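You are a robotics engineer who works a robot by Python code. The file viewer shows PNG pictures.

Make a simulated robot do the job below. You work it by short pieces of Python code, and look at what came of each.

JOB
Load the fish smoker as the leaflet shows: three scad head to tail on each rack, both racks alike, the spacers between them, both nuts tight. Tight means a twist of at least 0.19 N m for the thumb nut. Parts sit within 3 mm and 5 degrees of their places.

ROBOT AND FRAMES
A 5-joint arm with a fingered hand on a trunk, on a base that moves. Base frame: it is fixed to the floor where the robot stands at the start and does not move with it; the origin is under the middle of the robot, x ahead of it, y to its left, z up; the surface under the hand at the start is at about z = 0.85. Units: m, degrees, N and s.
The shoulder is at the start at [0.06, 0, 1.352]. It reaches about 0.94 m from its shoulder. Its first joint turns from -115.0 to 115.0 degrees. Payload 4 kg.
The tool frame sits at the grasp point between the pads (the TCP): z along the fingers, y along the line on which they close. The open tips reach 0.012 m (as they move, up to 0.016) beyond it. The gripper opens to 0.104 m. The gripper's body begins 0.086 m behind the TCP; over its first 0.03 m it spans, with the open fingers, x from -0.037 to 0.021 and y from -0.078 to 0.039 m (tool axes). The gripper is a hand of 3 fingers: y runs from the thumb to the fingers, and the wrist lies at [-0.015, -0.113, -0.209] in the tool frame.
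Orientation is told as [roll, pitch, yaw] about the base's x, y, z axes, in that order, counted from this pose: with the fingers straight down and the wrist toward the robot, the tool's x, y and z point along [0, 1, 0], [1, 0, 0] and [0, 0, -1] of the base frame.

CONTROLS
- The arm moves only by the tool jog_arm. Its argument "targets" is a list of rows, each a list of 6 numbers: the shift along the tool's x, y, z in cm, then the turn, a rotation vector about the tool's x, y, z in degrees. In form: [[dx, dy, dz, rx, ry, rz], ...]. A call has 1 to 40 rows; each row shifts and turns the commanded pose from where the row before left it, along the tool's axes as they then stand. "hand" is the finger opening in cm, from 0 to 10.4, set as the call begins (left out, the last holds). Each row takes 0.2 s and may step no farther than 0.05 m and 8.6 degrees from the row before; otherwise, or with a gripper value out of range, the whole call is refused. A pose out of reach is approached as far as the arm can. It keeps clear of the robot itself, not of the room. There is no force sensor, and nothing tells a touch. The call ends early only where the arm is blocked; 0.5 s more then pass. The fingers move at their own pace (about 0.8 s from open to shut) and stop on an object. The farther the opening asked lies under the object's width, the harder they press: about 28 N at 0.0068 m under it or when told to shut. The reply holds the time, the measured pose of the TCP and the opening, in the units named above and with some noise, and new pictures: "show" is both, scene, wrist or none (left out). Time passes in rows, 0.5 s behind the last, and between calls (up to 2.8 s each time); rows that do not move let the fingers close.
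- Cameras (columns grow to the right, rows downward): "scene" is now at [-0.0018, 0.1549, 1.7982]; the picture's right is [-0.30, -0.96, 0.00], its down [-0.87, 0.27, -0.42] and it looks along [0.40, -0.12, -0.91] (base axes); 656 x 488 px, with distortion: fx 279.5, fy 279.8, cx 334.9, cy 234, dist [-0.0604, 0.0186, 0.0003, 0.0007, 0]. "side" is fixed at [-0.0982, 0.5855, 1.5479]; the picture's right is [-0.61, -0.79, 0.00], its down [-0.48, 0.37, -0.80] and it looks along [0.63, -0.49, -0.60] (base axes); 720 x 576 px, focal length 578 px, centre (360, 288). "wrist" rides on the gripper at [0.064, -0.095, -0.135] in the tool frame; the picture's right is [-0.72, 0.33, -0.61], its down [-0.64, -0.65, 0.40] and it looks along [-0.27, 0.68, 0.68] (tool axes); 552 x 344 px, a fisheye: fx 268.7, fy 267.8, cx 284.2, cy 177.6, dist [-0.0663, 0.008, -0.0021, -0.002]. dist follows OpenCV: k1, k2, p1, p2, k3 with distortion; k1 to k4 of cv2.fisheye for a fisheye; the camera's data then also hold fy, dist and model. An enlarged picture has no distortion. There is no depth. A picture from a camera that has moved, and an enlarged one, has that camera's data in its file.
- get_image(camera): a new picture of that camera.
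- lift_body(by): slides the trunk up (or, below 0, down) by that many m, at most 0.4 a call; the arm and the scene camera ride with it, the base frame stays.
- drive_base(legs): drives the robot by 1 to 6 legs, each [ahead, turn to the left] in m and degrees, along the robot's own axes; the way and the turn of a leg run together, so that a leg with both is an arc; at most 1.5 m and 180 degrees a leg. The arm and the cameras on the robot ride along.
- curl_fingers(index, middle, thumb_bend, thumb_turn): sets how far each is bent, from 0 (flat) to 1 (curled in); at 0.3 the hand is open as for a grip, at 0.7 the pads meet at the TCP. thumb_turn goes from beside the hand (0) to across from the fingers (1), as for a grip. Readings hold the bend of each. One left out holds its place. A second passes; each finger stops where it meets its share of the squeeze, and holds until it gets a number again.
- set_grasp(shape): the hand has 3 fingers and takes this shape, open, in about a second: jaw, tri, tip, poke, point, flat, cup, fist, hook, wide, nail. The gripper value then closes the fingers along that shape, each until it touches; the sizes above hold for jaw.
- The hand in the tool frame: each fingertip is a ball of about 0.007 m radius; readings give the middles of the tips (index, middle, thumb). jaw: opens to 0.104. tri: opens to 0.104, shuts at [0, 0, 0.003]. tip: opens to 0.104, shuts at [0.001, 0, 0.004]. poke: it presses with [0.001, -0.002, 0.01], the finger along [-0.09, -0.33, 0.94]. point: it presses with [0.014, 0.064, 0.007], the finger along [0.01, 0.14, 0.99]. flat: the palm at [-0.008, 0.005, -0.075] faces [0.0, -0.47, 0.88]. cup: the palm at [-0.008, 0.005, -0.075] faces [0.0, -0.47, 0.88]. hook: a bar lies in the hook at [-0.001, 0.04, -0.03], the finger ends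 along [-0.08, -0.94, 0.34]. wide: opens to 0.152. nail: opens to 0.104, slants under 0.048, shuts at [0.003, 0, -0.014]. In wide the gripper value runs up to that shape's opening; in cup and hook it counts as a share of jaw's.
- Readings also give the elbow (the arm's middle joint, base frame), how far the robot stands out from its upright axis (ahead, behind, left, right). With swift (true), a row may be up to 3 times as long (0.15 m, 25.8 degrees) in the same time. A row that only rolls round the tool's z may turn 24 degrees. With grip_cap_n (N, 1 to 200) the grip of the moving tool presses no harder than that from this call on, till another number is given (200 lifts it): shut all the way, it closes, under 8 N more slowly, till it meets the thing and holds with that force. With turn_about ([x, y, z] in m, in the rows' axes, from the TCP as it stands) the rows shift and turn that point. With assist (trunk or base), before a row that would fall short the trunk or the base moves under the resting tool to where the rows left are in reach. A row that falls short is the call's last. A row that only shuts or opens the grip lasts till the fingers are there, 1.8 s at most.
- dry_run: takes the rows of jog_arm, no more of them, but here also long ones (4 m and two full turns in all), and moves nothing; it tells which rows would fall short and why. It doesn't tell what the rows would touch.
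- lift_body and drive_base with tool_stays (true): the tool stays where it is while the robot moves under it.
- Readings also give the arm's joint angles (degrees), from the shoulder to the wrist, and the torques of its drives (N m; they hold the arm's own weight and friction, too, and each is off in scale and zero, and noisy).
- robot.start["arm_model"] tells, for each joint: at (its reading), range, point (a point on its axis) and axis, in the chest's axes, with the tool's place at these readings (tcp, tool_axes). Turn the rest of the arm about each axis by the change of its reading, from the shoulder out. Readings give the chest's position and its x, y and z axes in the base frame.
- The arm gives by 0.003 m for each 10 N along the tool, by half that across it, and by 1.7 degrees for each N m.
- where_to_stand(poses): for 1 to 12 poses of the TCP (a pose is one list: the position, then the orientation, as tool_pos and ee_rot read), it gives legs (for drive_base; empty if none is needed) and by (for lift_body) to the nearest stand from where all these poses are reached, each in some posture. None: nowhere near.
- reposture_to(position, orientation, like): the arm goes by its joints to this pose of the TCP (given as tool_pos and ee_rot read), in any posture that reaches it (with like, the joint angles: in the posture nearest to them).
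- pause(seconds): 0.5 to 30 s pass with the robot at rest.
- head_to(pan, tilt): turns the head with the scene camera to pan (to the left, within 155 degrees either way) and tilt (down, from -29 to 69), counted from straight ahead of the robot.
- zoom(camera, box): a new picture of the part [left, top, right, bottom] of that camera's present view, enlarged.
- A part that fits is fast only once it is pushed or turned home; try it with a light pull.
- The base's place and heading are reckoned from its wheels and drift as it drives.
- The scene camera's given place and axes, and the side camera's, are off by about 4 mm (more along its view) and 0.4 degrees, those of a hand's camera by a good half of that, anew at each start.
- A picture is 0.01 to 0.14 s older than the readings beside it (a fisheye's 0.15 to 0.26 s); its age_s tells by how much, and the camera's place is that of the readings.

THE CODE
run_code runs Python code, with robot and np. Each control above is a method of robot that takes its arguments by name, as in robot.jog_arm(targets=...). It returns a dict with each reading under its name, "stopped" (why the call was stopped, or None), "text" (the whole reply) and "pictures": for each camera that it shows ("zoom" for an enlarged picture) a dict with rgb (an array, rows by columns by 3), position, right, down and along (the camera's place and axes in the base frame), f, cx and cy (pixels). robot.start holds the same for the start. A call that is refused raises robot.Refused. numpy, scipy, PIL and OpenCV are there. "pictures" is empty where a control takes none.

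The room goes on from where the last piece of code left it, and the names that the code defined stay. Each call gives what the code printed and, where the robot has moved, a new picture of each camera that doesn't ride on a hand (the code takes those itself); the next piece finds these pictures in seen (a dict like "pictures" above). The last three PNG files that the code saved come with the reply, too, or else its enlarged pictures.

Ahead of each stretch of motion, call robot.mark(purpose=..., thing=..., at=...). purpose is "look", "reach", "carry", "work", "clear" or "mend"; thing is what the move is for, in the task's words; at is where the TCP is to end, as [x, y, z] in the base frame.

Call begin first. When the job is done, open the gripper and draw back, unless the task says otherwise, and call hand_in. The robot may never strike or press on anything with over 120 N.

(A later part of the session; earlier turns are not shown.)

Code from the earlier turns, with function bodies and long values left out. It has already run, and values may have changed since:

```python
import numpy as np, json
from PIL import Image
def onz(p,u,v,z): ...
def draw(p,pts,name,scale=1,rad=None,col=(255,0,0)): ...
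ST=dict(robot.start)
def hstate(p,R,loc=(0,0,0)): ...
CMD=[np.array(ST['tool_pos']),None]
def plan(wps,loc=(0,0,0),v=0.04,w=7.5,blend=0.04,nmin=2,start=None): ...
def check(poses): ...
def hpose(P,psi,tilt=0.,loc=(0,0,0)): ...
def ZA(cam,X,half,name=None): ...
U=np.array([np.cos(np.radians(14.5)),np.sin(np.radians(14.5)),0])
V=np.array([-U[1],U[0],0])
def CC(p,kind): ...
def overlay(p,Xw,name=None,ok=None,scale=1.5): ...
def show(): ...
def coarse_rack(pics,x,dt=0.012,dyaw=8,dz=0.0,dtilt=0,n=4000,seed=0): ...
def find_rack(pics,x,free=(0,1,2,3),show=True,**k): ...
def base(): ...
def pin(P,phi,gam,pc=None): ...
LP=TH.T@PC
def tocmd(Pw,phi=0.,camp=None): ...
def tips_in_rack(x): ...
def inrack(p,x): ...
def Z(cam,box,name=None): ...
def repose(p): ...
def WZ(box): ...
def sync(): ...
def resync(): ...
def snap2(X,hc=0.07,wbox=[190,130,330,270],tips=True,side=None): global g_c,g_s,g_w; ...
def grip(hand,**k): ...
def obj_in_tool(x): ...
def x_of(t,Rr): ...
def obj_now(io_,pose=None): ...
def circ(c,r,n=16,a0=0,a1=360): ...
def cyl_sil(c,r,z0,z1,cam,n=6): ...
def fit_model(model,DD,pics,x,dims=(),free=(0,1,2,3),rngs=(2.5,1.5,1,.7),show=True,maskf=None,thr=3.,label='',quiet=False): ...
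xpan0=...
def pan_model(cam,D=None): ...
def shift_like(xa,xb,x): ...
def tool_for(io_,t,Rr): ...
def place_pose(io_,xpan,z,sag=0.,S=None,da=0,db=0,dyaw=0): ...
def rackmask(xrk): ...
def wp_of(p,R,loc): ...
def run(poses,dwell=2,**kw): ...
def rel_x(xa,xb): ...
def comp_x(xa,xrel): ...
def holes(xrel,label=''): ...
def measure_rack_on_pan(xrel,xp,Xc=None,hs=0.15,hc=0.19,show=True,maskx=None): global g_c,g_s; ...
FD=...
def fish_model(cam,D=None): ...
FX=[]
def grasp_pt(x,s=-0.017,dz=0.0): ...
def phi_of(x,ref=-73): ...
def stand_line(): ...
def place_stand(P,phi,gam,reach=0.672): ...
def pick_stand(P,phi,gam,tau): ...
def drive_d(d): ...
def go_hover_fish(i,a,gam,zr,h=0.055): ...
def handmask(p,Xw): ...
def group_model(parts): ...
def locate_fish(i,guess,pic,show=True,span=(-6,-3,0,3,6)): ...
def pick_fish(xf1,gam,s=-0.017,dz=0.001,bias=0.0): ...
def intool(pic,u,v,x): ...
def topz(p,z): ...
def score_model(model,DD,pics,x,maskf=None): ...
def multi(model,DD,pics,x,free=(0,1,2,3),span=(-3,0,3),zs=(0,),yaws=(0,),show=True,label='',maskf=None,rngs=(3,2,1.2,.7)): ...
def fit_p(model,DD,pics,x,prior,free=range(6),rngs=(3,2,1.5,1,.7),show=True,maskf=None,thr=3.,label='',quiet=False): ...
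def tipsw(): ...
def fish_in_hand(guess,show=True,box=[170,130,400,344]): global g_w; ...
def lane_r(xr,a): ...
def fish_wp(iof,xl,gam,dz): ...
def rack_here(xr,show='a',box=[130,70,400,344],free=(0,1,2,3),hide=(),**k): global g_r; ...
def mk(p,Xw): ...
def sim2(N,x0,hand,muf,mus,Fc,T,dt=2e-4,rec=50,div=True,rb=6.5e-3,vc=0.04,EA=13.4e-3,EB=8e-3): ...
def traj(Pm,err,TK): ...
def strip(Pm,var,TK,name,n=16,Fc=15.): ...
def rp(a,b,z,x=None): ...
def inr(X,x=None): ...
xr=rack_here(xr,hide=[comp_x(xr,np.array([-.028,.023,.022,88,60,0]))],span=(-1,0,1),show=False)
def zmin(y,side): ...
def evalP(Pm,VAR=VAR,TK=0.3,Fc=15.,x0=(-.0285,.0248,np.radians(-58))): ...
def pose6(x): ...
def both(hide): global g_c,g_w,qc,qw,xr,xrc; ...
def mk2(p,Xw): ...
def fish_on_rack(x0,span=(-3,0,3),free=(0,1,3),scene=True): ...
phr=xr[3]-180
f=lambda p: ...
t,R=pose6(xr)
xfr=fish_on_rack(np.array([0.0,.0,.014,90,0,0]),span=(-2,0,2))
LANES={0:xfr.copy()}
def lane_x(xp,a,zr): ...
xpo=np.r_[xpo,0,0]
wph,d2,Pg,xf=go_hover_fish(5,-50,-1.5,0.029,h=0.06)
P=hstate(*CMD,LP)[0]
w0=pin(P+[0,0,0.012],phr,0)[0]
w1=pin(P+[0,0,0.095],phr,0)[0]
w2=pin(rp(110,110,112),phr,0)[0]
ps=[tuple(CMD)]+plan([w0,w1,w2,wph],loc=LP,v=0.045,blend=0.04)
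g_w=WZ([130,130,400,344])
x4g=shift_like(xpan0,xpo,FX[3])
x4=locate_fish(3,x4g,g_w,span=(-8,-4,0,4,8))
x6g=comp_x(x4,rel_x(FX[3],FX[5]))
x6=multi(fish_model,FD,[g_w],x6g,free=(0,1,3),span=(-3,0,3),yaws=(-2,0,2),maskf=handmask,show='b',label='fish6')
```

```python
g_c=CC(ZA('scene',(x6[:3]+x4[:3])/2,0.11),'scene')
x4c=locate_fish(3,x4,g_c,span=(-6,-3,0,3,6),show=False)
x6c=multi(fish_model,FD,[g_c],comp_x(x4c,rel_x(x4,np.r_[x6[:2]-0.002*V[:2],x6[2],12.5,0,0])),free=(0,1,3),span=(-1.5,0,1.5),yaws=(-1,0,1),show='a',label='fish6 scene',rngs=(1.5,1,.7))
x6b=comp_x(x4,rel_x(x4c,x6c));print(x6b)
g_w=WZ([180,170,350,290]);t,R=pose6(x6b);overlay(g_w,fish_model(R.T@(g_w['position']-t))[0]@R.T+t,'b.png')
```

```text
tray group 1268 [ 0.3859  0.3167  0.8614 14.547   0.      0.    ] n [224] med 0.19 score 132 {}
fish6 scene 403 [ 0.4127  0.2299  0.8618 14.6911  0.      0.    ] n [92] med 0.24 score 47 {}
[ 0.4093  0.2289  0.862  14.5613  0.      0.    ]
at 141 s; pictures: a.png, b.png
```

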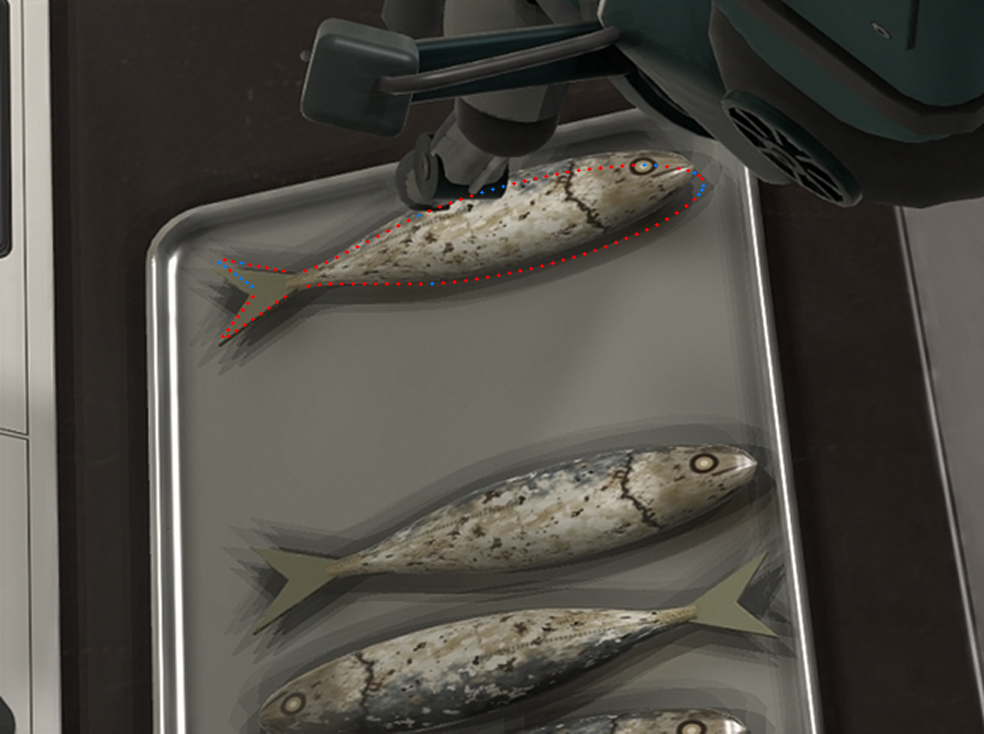

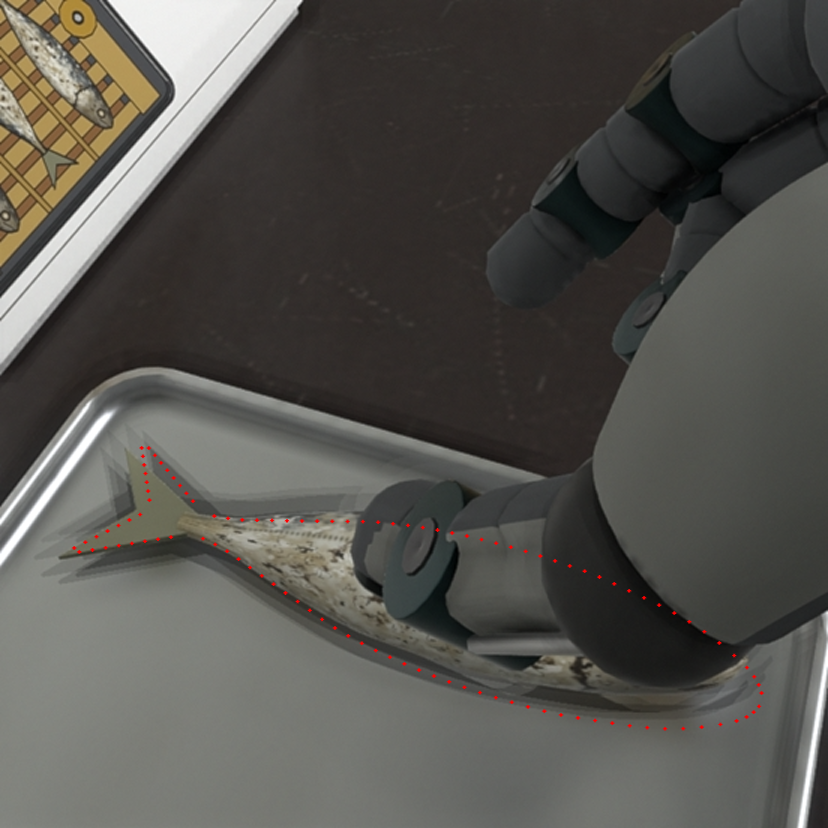

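```python
def px(p,u,v,z,s=1.5): return onz(p,(u+.5)/s-.5,(v+.5)/s-.5,z)
def from_pts(n,p):
    d=(p-n);L=np.linalg.norm(d);d/=L;print('len',round(L*1000,1),'(112.5)');return np.r_[(n+p)/2+d*0.00975,np.degrees(np.arctan2(d[1],d[0])),0,0]
z=x4c[2];x0=from_pts(px(g_c,698,170,z),px(g_c,291,282,z));print(x0)
x6c=fit_model(fish_model,FD,[g_c],x0,free=(0,1,3),rngs=(.8,.6),show='a')[0]
x6=comp_x(x4,rel_x(x4c,x6c));print(x6)
t,R=pose6(x6c);print('rim outer',[np.round((px(g_c,u,v,0.859)-t)@R*1000) for u,v in((210,203),(380,168),(630,110))])
t,R=pose6(x6);overlay(g_w,fish_model(R.T@(g_w['position']-t))[0]@R.T+t,'b.png')
print('rim crest/foot',[np.round((px(g_w,u,v,zz)-t)@R*1000) for u,v,zz in((400,431,.859),(400,440,.8595),(400,458,.854))])
```

```text
len 112.3 (112.5)
[ 0.4141  0.2283  0.8614 16.8802  0.      0.    ]
 [ 0.4152  0.2286  0.8614 17.1929  0.      0.    ] n [103] med 0.18 score 60 {}
[ 0.4118  0.2276  0.8616 17.0632  0.      0.    ]
rim outer [array([ 65., -35.,  -2.]), array([ 19., -31.,  -2.]), array([-51., -28.,  -2.])]
rim crest/foot [array([ 13., -33.,  -3.]), array([ 12., -30.,  -2.]), array([ 12., -29.,  -8.])]
at 141 s; pictures: a.png, b.png
```

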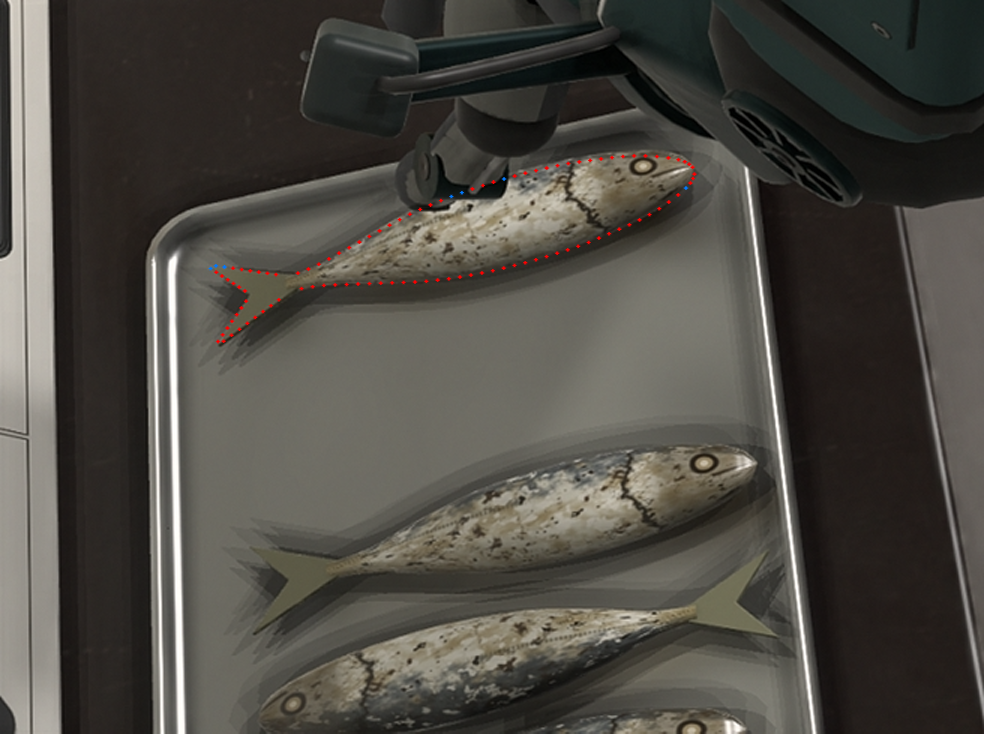

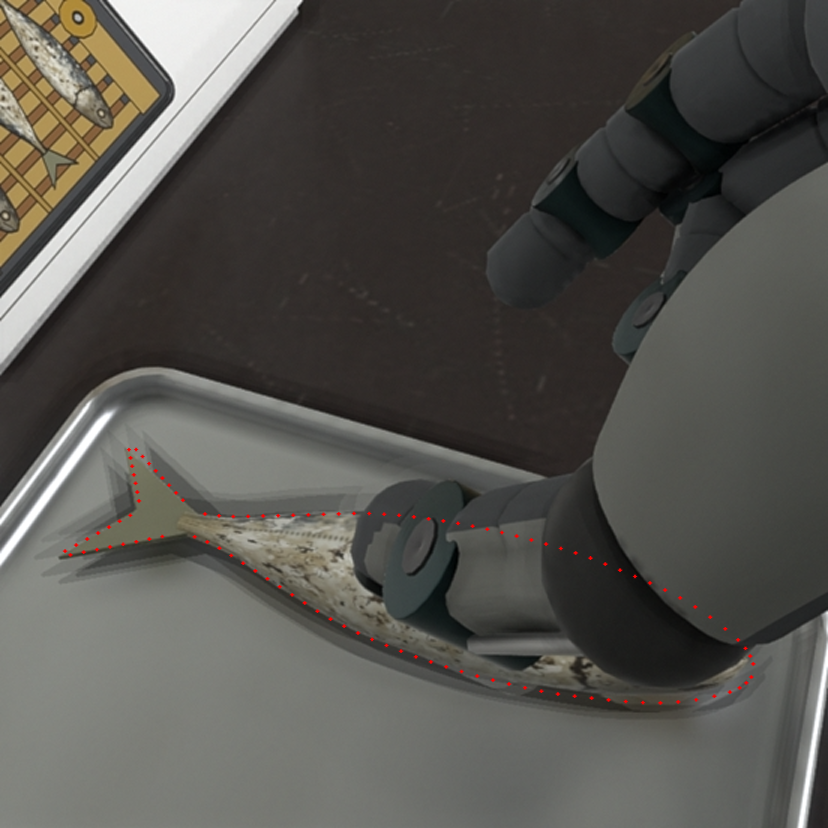

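```python
def fp(x,s,y,z):
    t,R=pose6(x);return t+R@np.array([s,y,z])/1000
def inf_(x,X):
    t,R=pose6(x);return np.round(1000*(np.array(X)-t)@R,1)
ph=phi_of(x6);GAM=-1.5
W_=[pin(fp(x6,-16,y,z),ph,GAM)[0] for y,z in((-1,25),(-1,9),(6,5.5),(11,1.0))]
ps=plan(W_[:2],loc=LP,v=0.02,blend=0.01);ps=ps+plan(W_[2:],loc=LP,v=0.006,blend=0.003,start=ps[-1]);check(ps);print(pin(fp(x6,-16,11,1),ph,GAM)[1])
robot.mark(purpose='reach',thing='scad',at=list(map(float,ps[-1][0])))
r=run(ps);show();print(inf_(x6,tipsw()))
g_w=WZ([170,130,400,344]);gx=x6.copy();gx[:3]=fp(x6,0,6.5,0)
xx=multi(fish_model,FD,[g_w],gx,free=(0,1,2,3),span=(-2,0,2),yaws=(-3,0,3),label='fish6',maskf=handmask,show=True,rngs=(2,1.2,.7));print(inf_(xx,tipsw()))
g_c=CC(ZA('scene',xx[:3],0.08),'scene');draw(g_c,tipsw(),'b.png',1.3,.007)
g_s=CC(ZA('side',xx[:3],0.07),'side');draw(g_s,tipsw(),'c.png',1.3,.007)
```

```text
n 10 reach 0.399..0.411 roll [-55. -53.] az [-34. -33.]
39.83170683425236
t 143.8 stopped None pos [0.3914 0.2332 0.8656] err mm [0.3 0.4 0.3] deg [ 0.14 -0.13 -0.16] q [-41.5  40.6 122.  -36.   53.2] chest [-0.1256, 0.5749, 1.1078]
143.8 [0.3914, 0.2332, 0.8656] [0.55, 0.93, 0.57, 1.0] [[0.3, 16.7, 17.2], [-9.3, 25.7, -39.5], [0.8, -21.5, -13.0]] [ -0.05 -14.63  -4.15  -0.37  -0.22]
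[[-15.6 -12.7   1.7]
 [-55.5  15.1  33.7]
 [-16.   36.    1.5]]
fish6 378 [ 0.4102  0.2344  0.8624 15.5421  0.      0.    ] n [68] med 0.15 score 44 {}
[[-15.5 -20.1   0.9]
 [-56.1   6.6  33. ]
 [-17.1  28.6   0.8]]
at 144 s; pictures: scene, side, a.png, b.png, c.png
```

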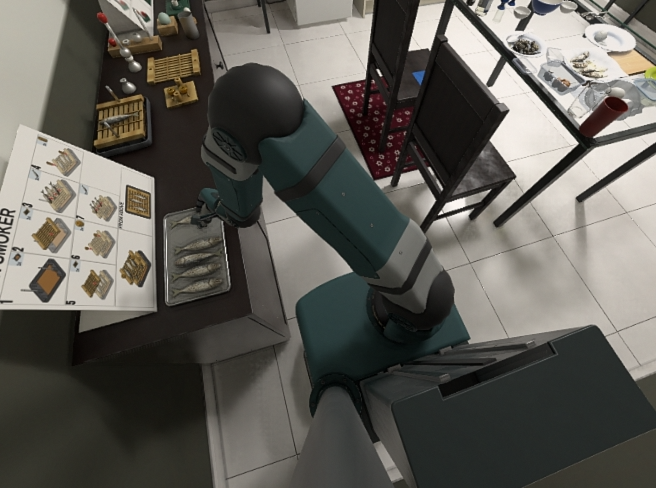

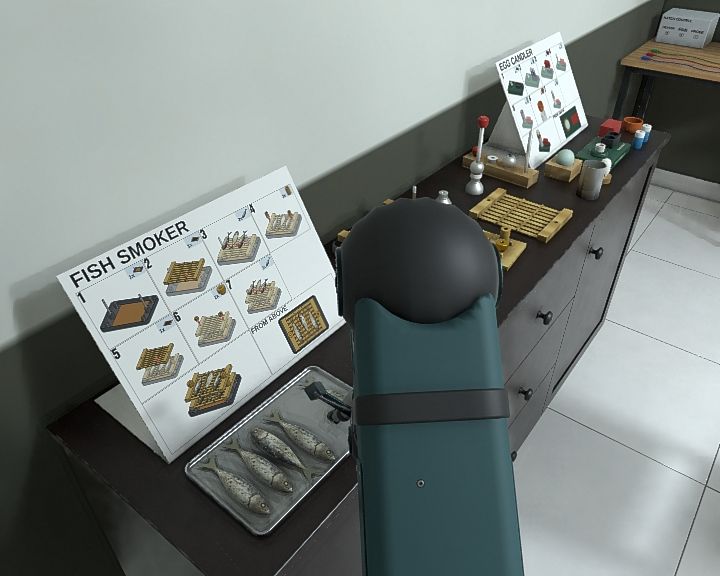

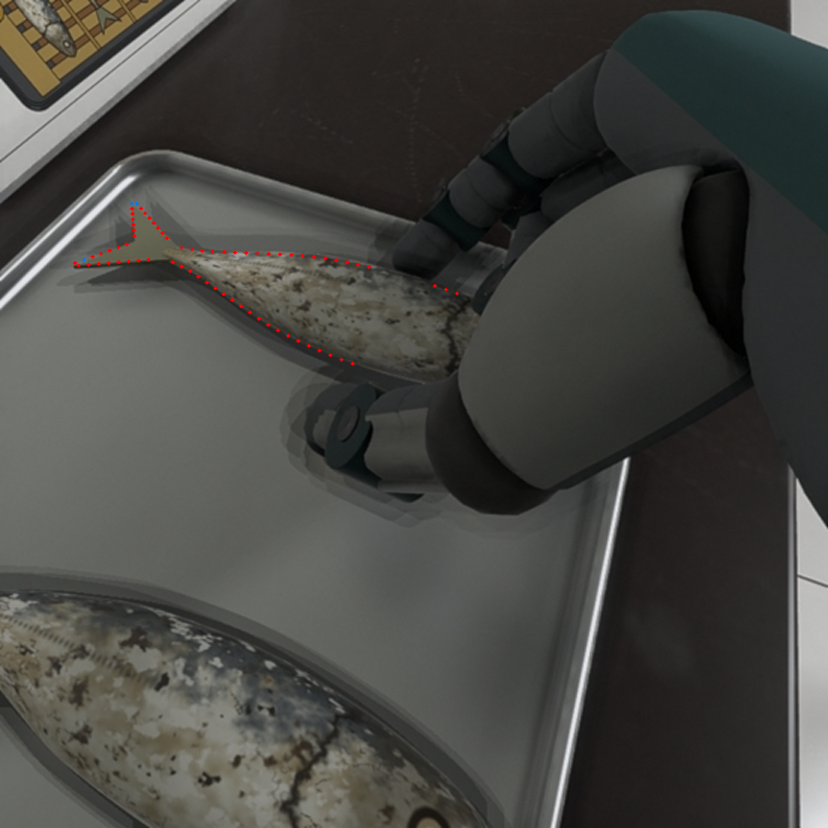

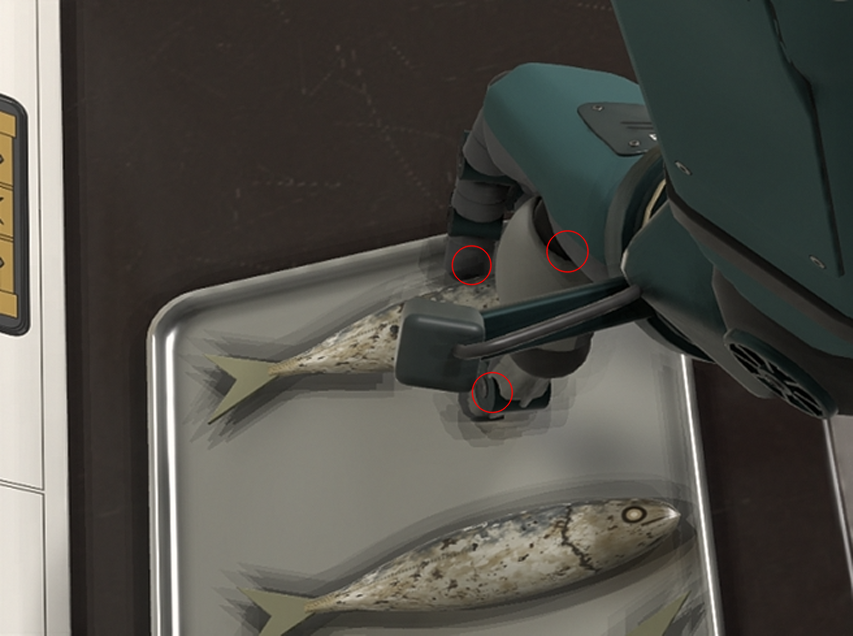

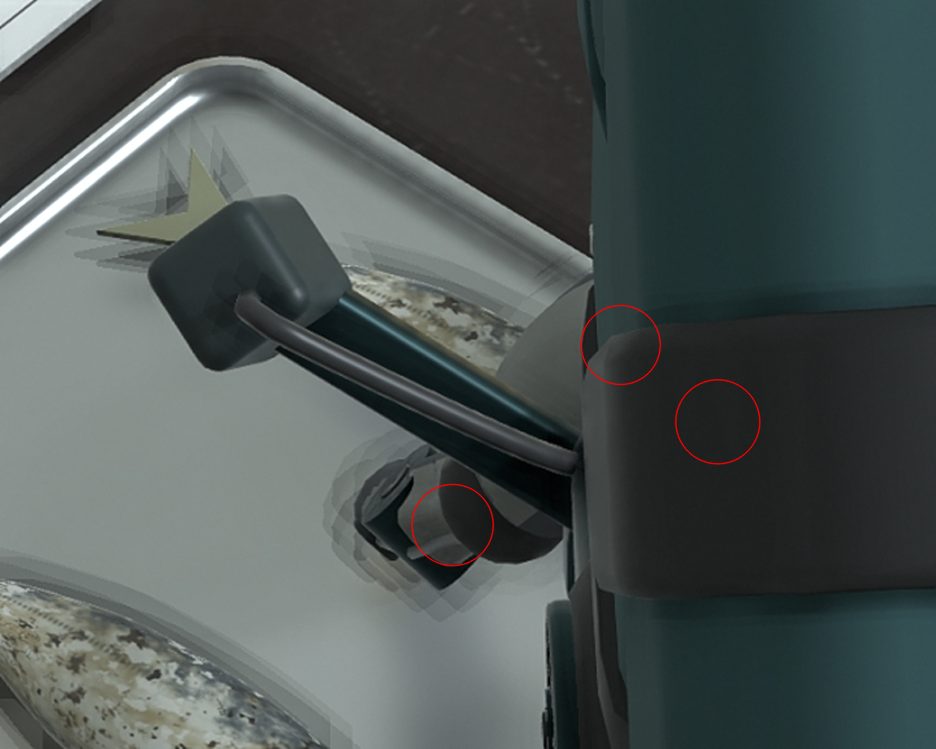

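```python
x6=xx.copy();ph=phi_of(x6);P=hstate(*CMD,LP)[0];q=inf_(x6,P);print(q)
Pg=fp(x6,-15.5,2.5,q[2]-0.7);GAM=0.8
ps=plan([pin(Pg,ph,GAM)[0]],loc=LP,v=0.003,nmin=2);ps+=[ps[-1]]*3
r=run(ps,hand=0,grip_cap_n=7,dwell=0);show();print(ST['width'],inf_(x6,tipsw()))
robot.mark(purpose='carry',thing='scad',at=list(map(float,grasp_pt(lane_x(xpo,-50,0.029)))))
r=run(plan([pin(Pg+[0,0,0.025],ph,GAM)[0]],loc=LP,v=0.007,nmin=3));show();print(ST['width'])
gx=x6.copy();gx[:3]+=[0,0,0.025]+0.002*V
xh=fish_in_hand(gx,box=[150,130,400,344])
g_c=CC(ZA('scene',xh[:3],0.08),'scene');draw(g_c,tipsw(),'b.png',1.3,.007)
g_s=CC(ZA('side',xh[:3],0.07),'side');draw(g_s,tipsw(),'c.png',1.3,.007)
```

```text
[-16.5   3.6   0.3]
t 145.3 stopped None pos [0.3931 0.2315 0.8649] err mm [ 0.7 -0.5  0.3] deg [-0.06 -0.16  0.06] q [-41.4  40.6 121.2 -33.8  55.4] chest [-0.1255, 0.575, 1.1078]
145.3 [0.3931, 0.2315, 0.8649] [0.62, 0.96, 0.61, 1.0] [[0.7, 11.6, 14.2], [-8.7, 28.6, -44.1], [0.9, -17.0, -9.5]] [  0.81 -15.29  -4.37  -0.44  -0.17]
0.0248 [[-14.4 -15.3  -0.9]
 [-58.4   5.7  36.5]
 [-15.3  21.8   1.1]]
t 147.2 stopped None pos [0.3909 0.2317 0.889 ] err mm [-1.5 -0.3 -0.6] deg [-0.04  0.13 -0.04] q [-41.4  36.6 122.3 -30.9  55.4] chest [-0.1253, 0.5749, 1.1078]
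147.2 [0.3909, 0.2317, 0.889] [0.61, 0.98, 0.6, 1.0] [[0.8, 11.4, 13.2], [-8.5, 30.3, -45.3], [1.2, -16.7, -9.9]] [  0.68 -16.06  -5.83  -1.1   -0.08]
0.0256
fish in hand [ 0.401   0.2358  0.889  18.7254  0.2309 -5.9676] n [59] med 0.15 score 39
tips in fish [[-7.5, -18.1, -1.0], [-6.1, 18.3, 0.7]]
at 147 s; pictures: scene, side, a.png, b.png, c.png
```

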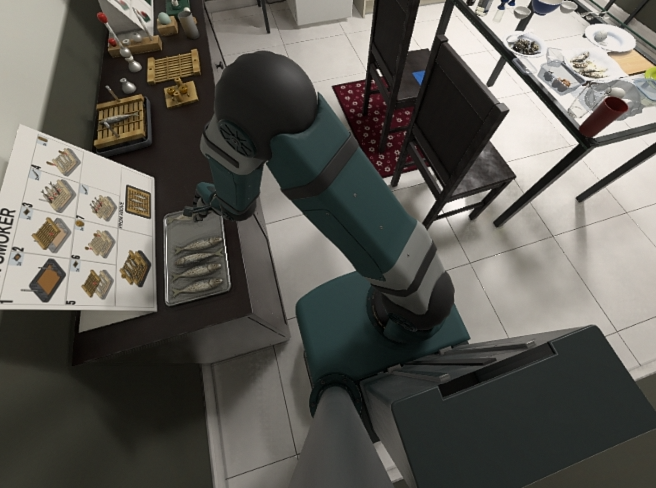

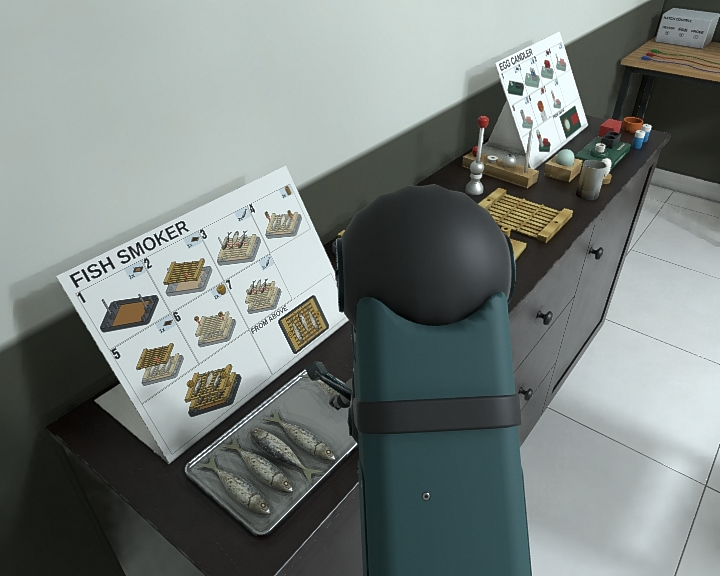

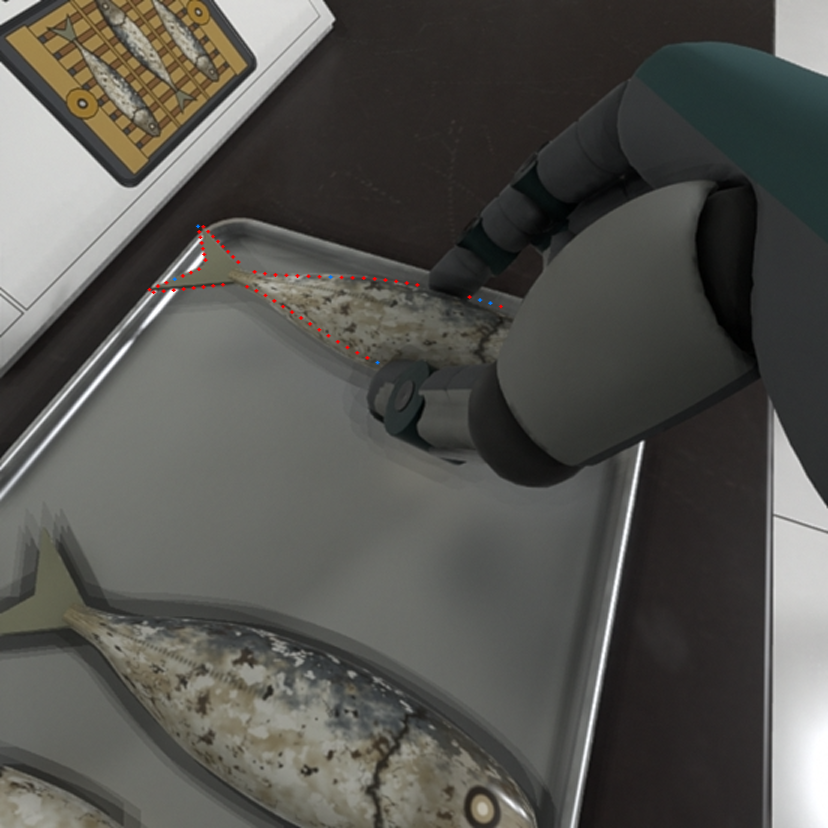

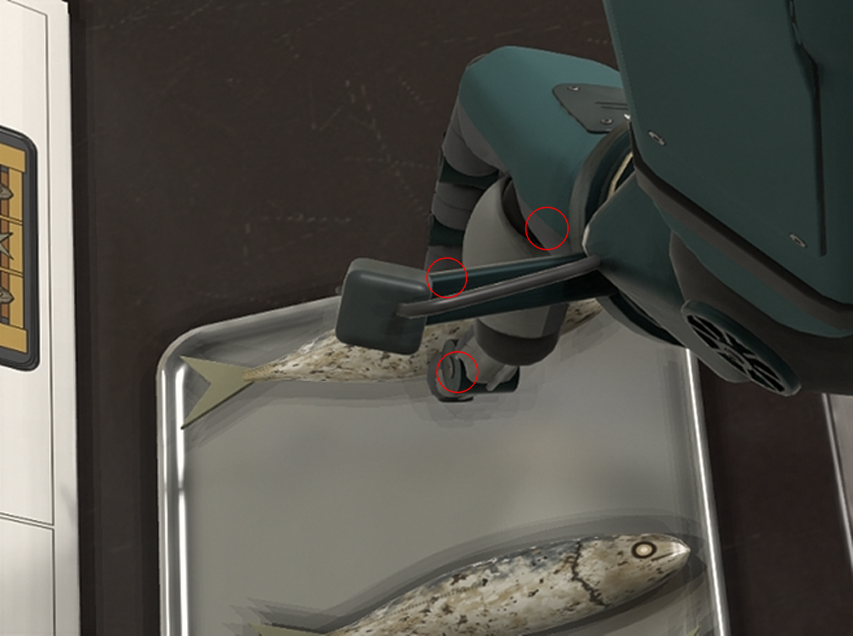

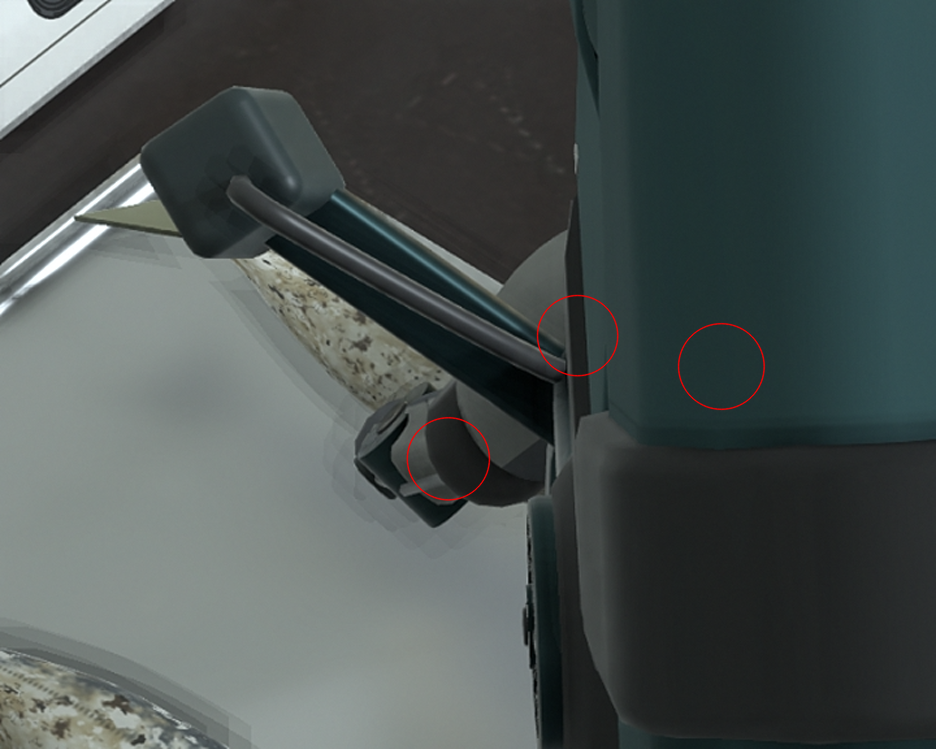

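```python
def tie(p,xa,xb):
    """move camera p so that what it sees at xa stands at xb"""
    q=inrack(p,xa);t,R=pose6(xb);q.update(position=R@q['position']+t,right=R@q['right'],down=R@q['down'],along=R@q['along']);return q
g_w=WZ([150,130,400,344])
x4w=locate_fish(3,x4,g_w,span=(-2,0,2),show=False)
g_c=CC(ZA('scene',(xh[:3]+x4[:3])/2,0.11),'scene');x4c=locate_fish(3,x4c,g_c,span=(-2,0,2),show=False)
g_s=CC(ZA('side',(xh[:3]+x4[:3])/2+0.02*U,0.12),'side');x4s=locate_fish(3,FX[3],g_s,span=(-1,0,1),show=False)
hc,hs=tie(g_c,x4c,x4w),tie(g_s,x4s,x4w)
tw=tipsw();c=(tw[0]+tw[2])/2
def mk3(p,X):
    if p is g_w: return handmask(p,X)
    s=inf_(xh,X)
    if p is hc: return (s[:,0]>32)|((s[:,1]>0)&(s[:,0]>5))
    return ((s[:,0]>50)&(s[:,1]>5))|((s[:,1]>0)&(s[:,0]>0)&(s[:,0]<33))
pr=lambda x:np.array([(pose6(x)[1].T@(c-x[:3]))[1]*1000/2.,x[4]/10])
res=[]
for s0 in(-14,-10,-7):
    for pt in(-5,0,5):
        x=xh.copy();x[5]=pt;x[3]=16;x[:3]=c-pose6(x)[1]@np.array([s0/1e3,0,0])
        res.append(fit_p(fish_model,FD,[g_w,hc,hs],x,pr,maskf=mk3,show=False,quiet=True,rngs=(2.5,1.5,1,.7)))
for x,s in sorted(res,key=lambda a:-a[1])[:4]: print(round(s),x,inf_(x,tw)[[0,2]].tolist())
xh=fit_p(fish_model,FD,[g_w,hc,hs],max(res,key=lambda a:a[1])[0],pr,maskf=mk3,rngs=(.7,))[0]
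```

```text
tray group 605 [ 0.3832  0.316   0.8615 14.4121  0.      0.    ] n [91] med 0.11 score 68 {}
tray group 1197 [ 0.3862  0.3164  0.861  14.5581  0.      0.    ] n [207] med 0.20 score 116 {}
tray group 1301 [ 0.3948  0.3192  0.8587 14.3034  0.      0.    ] n [236] med 0.20 score 139 {}
84 [ 0.4058  0.237   0.8866 15.8644  0.7205 -3.4558] [[-11.4, -18.3, 1.5], [-11.8, 18.1, 3.0]]
81 [ 0.407   0.2365  0.8854 14.6547 -1.1481 -1.0115] [[-12.0, -17.7, 1.5], [-13.3, 18.6, 4.3]]
71 [ 0.4024  0.2362  0.8885 17.6237  3.2194 -4.7194] [[-8.5, -18.1, 0.3], [-7.8, 18.3, 0.2]]
65 [ 0.4126  0.2375  0.8871 11.9367  2.1116  0.8437] [[-16.8, -18.0, 0.4], [-19.8, 18.3, 1.0]]
 [ 0.4064  0.2371  0.8863 15.0347  1.3159 -2.2461] n [66, 51, 15] med 0.15 score 84
at 147 s; pictures: a.png, b.png, c.png
```

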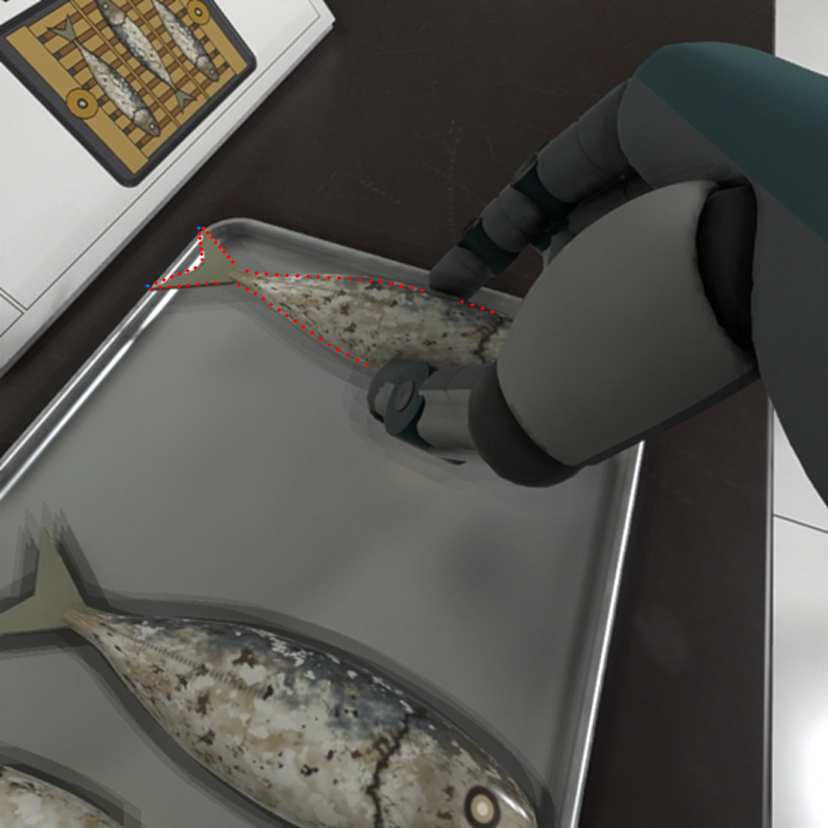

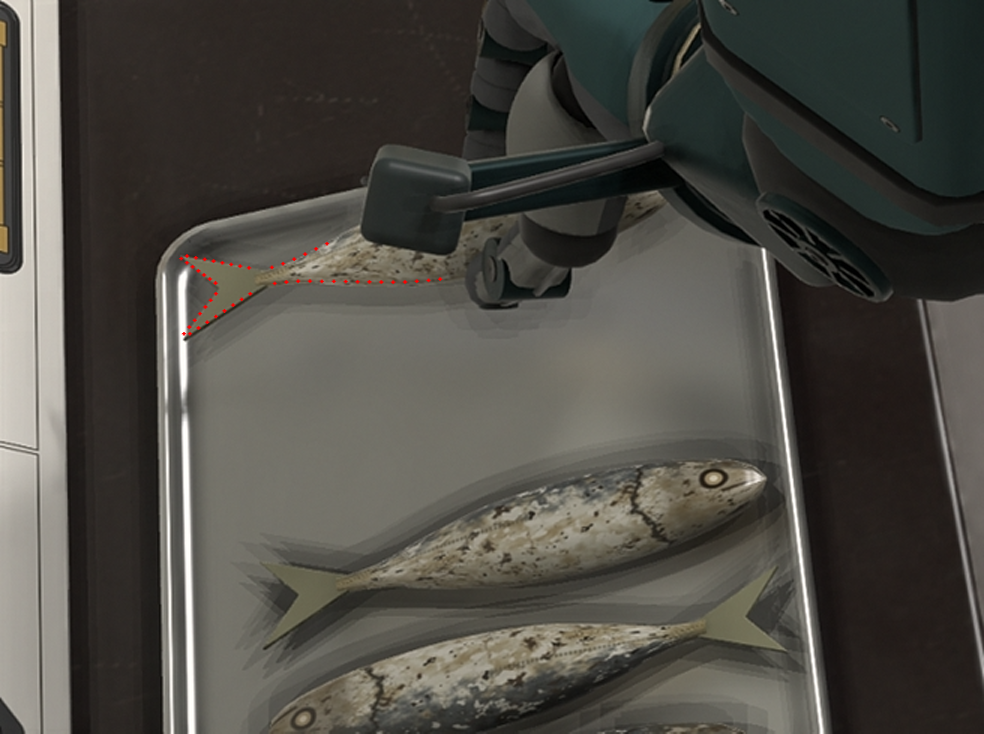

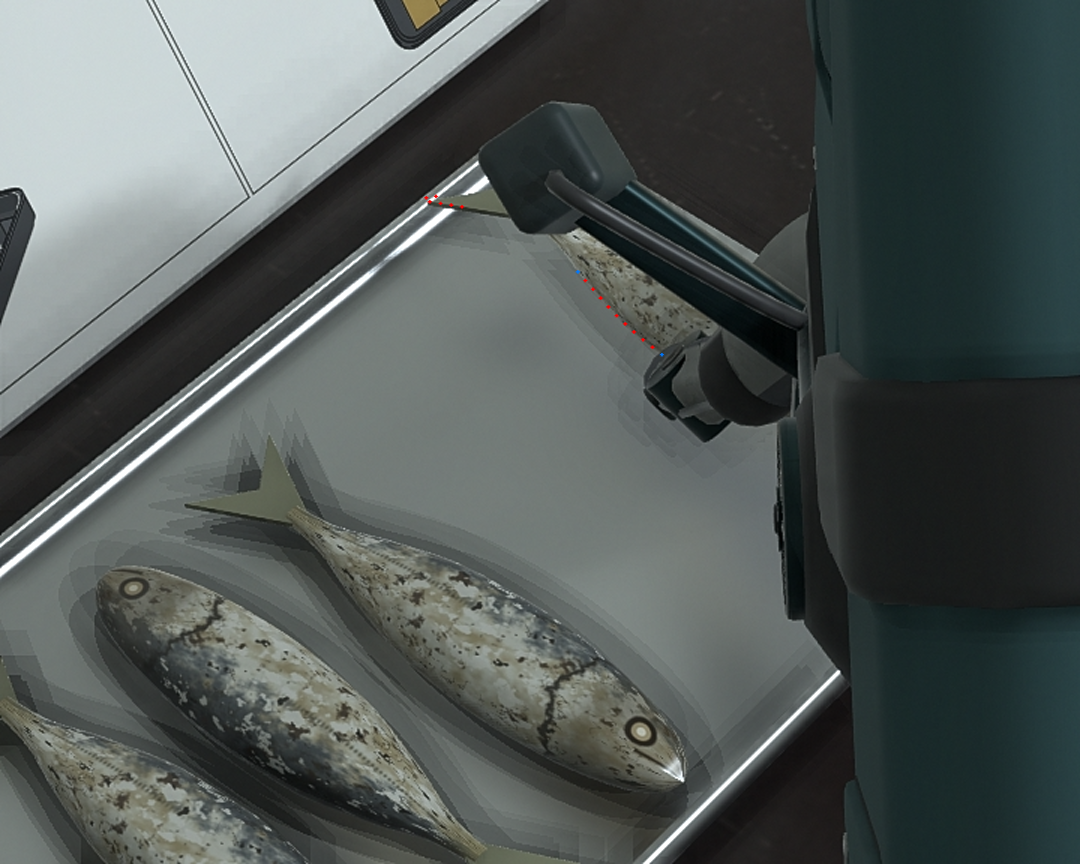

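```python
iof=obj_in_tool(xh);g_prev=g_w
xl=lane_x(xpo,-50,0.029);d,tau=place_stand(grasp_pt(xl,-0.012),phi_of(xl),1);print(d,tau,pin(hstate(*CMD,LP)[0],ph,GAM)[1])
drive_d(d);resync();show();print(ST['width'])
g_w=WZ([150,130,400,344]);Image.fromarray(np.hstack([g_prev['rgb'],g_w['rgb']])).save('b.png')
g_r=WZ([130,60,330,220])
xr=find_rack([g_r],np.r_[xpo[:2],0.8485+0.0297,xpo[3],0,0],free=(0,1,2,3),dt=0.012,dyaw=2,dz=0.004,show='a');print(xpo)
```

```text
0.3137485754588519 42.19422902341982 40.42874328337558
t 157.2 stopped None base u,v,heading [  0.0242   0.2681 -75.4   ] shoulder [0.0265 0.2081] tool [0.4711, -0.0816, 0.8896] err [-0.9  1.1 -0.2]
resync [-1.   0.3 -0.1] [-0.04  0.05 -0.05]
157.2 [0.4711, -0.0816, 0.8896] [0.61, 0.97, 0.61, 1.0] [[-0.1, 12.8, 12.9], [-8.9, 30.0, -44.6], [0.4, -17.4, -9.0]] [  0.72 -16.35  -5.84  -1.08  -0.08]
0.0245
score 147 rack [  0.7213  -0.138    0.8799 107.0639  -0.      -0.    ] n [221] med res mm 0.11 {}
[  0.7225  -0.1392   0.8485 106.8902   0.       0.    ]
at 157 s; pictures: scene, side, b.png, a.png
```

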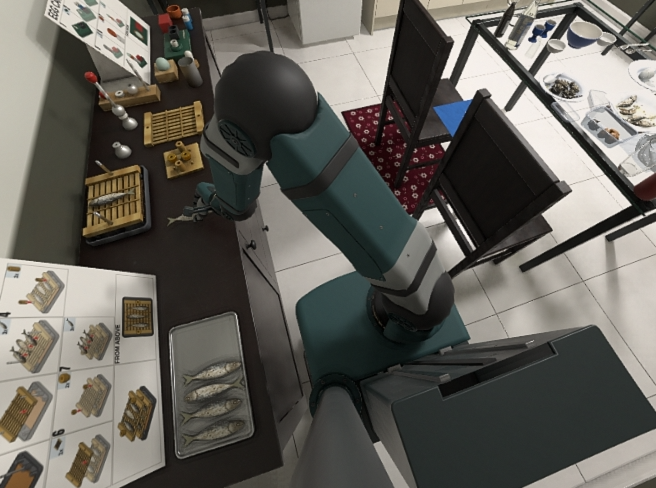

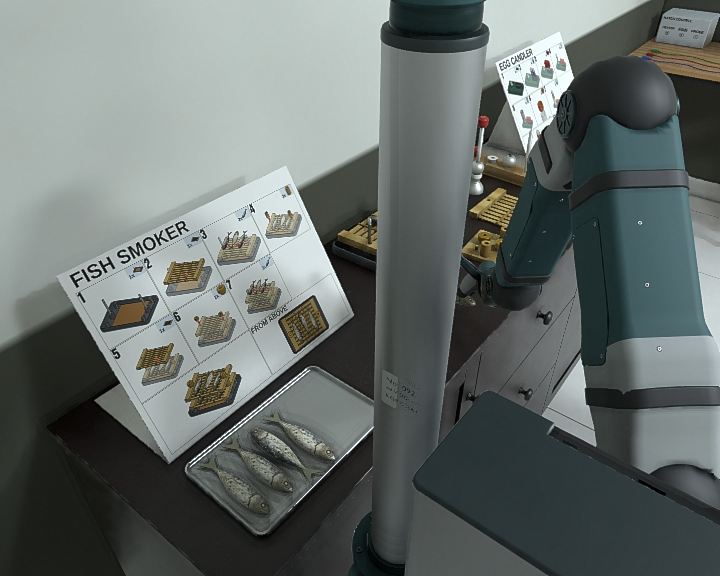

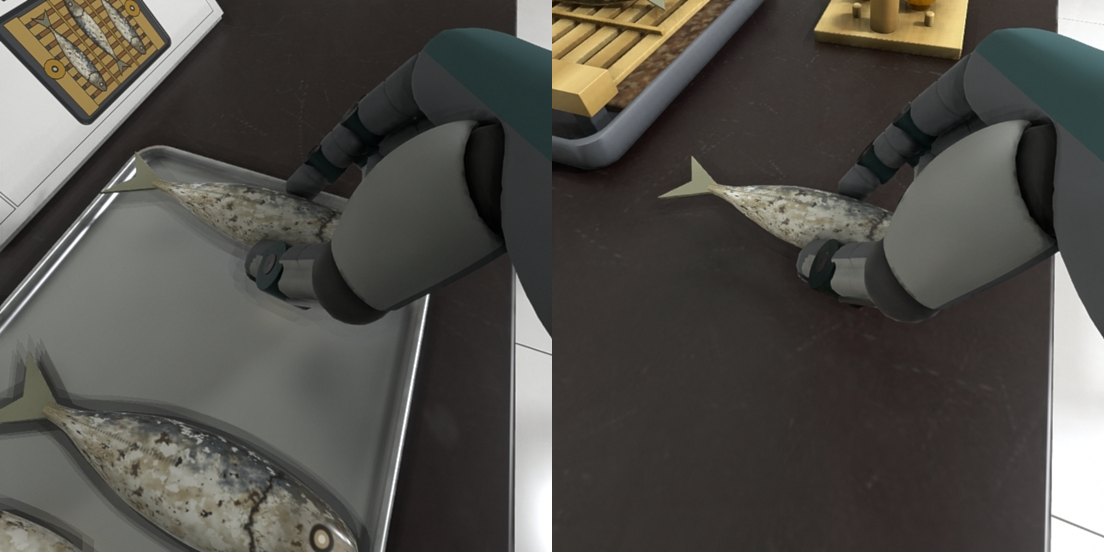

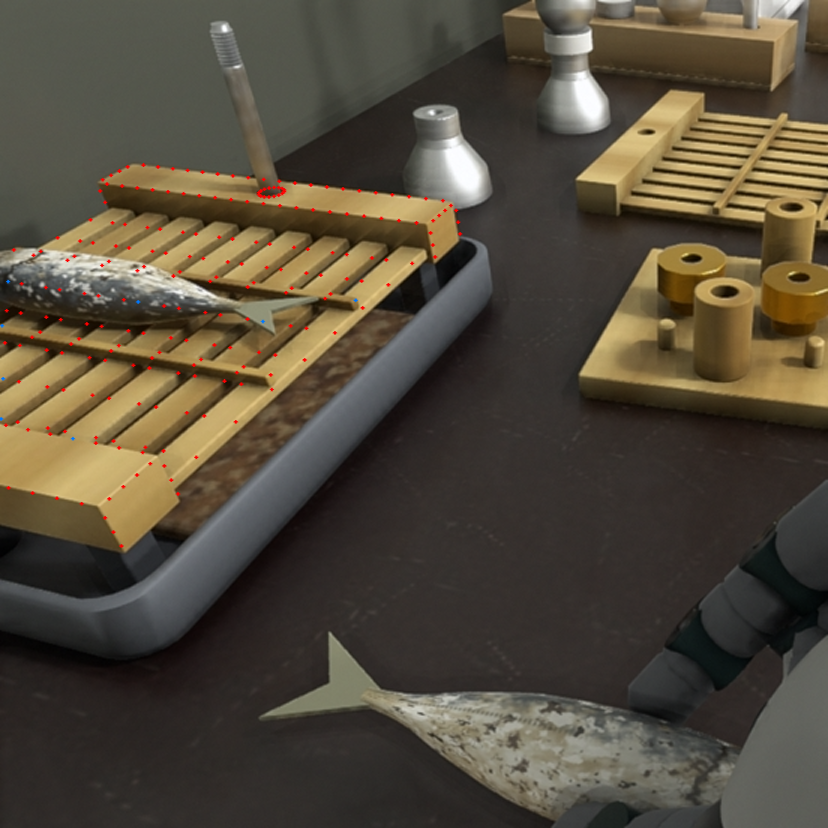

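```python
def fish_in_hand(guess,show=True,box=[150,130,400,344],extra=(),mk=None,sy=2.0,sp=3.):
    global g_w
    g_w=WZ(box);tw=tipsw();c=(tw[0]+tw[2])/2;g=np.array(guess,float);q0=inf_(g,c)
    def prior(x):
        t,R=pose6(x);q=(c-t)@R*1000;return np.array([q[1]/1.0,(q[2]-1.5)/1.5,(x[4]-g[4])/4,(x[3]-g[3])/sy*.5,(x[5]-g[5])/sp*.5])
    best=None;pics=[g_w]+list(extra);mf=lambda p,X:handmask(p,X) if p is g_w else mk(p,X)
    for ds in(-2,0,2):
      for dy in(-1,1):
        for dp in(-2,0,2):
            x=g.copy();x[5]+=dp;x[:3]=c-pose6(x)[1]@np.array([q0[0]+ds,dy,1.5])/1e3
            try:o=fit_p(fish_model,FD,pics,x,prior,show=False,quiet=True,maskf=mf,rngs=(3,2,1.2,.7))
            except Exception as e: continue
            if best is None or o[1]>best[1]: best=o
    x,_=fit_p(fish_model,FD,pics,best[0],prior,rngs=(1,.7),show=show,maskf=mf,label='fish in hand')
    print('tips in fish',inf_(x,tw)[[0,2]].tolist());return x
xh=fish_in_hand(obj_now(iof),show=False);iof=obj_in_tool(xh)
xr[2]=0.8787;xl=lane_r(xr,-50);wp,tau,inf,xo=fish_wp(iof,xl,1,0.014);print(tau,inf['reach'],xo,inr(hstate(*CMD,LP)[0]))
ph=phi_of(xl)
W_=[pin(rp(*p),ph,1)[0] for p in((70,130,46),(-35,45,46))]+[fish_wp(iof,xl,1,0.024)[0],wp]
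ps=plan(W_,loc=LP,v=0.022,blend=0.03);check(ps)
P=fish_model(np.array([0,0,1.]))[0];P=P[np.abs(P[:,2])<1];gaps=[]
for p in ps:
    tt,RR=pose6(obj_now(iof,p));Q=inr(P@RR.T+tt);gaps.append((int(inr(tt)[0]),int(inr(tt)[1]),round(np.hypot(np.abs(Q[:,0])-87,Q[:,1]).min()),round(Q[:,2].min()-8)))
print(gaps)
assert min(g[2] for g in gaps)>17
robot.mark(purpose='carry',thing='scad',at=list(map(float,hpose(*fish_wp(iof,xl,1,0.003)[0],LP)[0])))
r=run(ps);show();print(ST['width'])
xh=fish_in_hand(obj_now(iof),show='b')
hid=[xh,comp_x(xr,LANES[0])]
g_r=WZ([130,70,400,344]);xx=coarse_rack([g_r],xr,dt=0.007,dyaw=1.,dz=0.003);xr=rack_here(xx,hide=hid,span=(-1.5,0,1.5));print(rel_x(xr,xh),inr(tipsw()))
```

```text
fish in hand [ 0.4833 -0.0785  0.886  14.5784  1.0595  0.3515] n [64] med 0.17 score 39
tips in fish [[-11.2, -18.6, 1.6], [-10.5, 18.7, 1.2]]
42.0958425206127 0.6666897885208971 [ 0.736  -0.1858  0.907  17.0639  1.2904 -1.3735] [126.5 220.6   8.3]
n 16 reach 0.407..0.667 roll [-56. -57.] az [-34. -31.]
[(122, 203, 139, 2), (114, 190, 125, 7), (104, 173, 108, 14), (94, 157, 92, 21), (83, 140, 75, 28), (72, 124, 59, 33), (58, 110, 47, 36), (42, 96, 45, 36), (26, 83, 52, 37), (10, 70, 65, 37), (-5, 57, 69, 37), (-21, 44, 57, 37), (-35, 29, 45, 35), (-44, 11, 31, 32), (-49, 0, 25, 26), (-50, 0, 25, 19)]
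t 161.1 stopped None pos [ 0.7233 -0.1895  0.9095] err mm [-0.5  0.7 -0.7] deg [-0.06  0.19  0.08] q [-44.8  70.6  46.4  10.2  57.1] chest [-0.0416, 0.2666, 1.108]
161.1 [0.7233, -0.1895, 0.9095] [0.7, 1.0, 0.7, 1.0] [[2.2, 1.8, 5.9], [-9.1, 32.8, -48.7], [0.9, -6.4, -1.5]] [  0.75 -24.96  -8.93  -1.09  -0.09]
0.0001
fish in hand [ 0.7337 -0.1868  0.908  15.727   1.7576 -3.3485] n [30] med 0.14 score 18
tips in fish [[-6.2, -5.4, 1.5], [-8.2, 5.6, 1.3]]
rack 976 [  0.7229  -0.1406   0.8795 107.0192  -0.       0.    ] n [96] med 0.12 score 65 {}
[ -0.0474   0.0032   0.0285 -91.2921   1.7576  -3.3485] [[-52.7   9.7  29.4]
 [-45.5  59.9  68.2]
 [-41.7  11.4  29.5]]
at 161 s; pictures: scene, side, b.png, a.png
```

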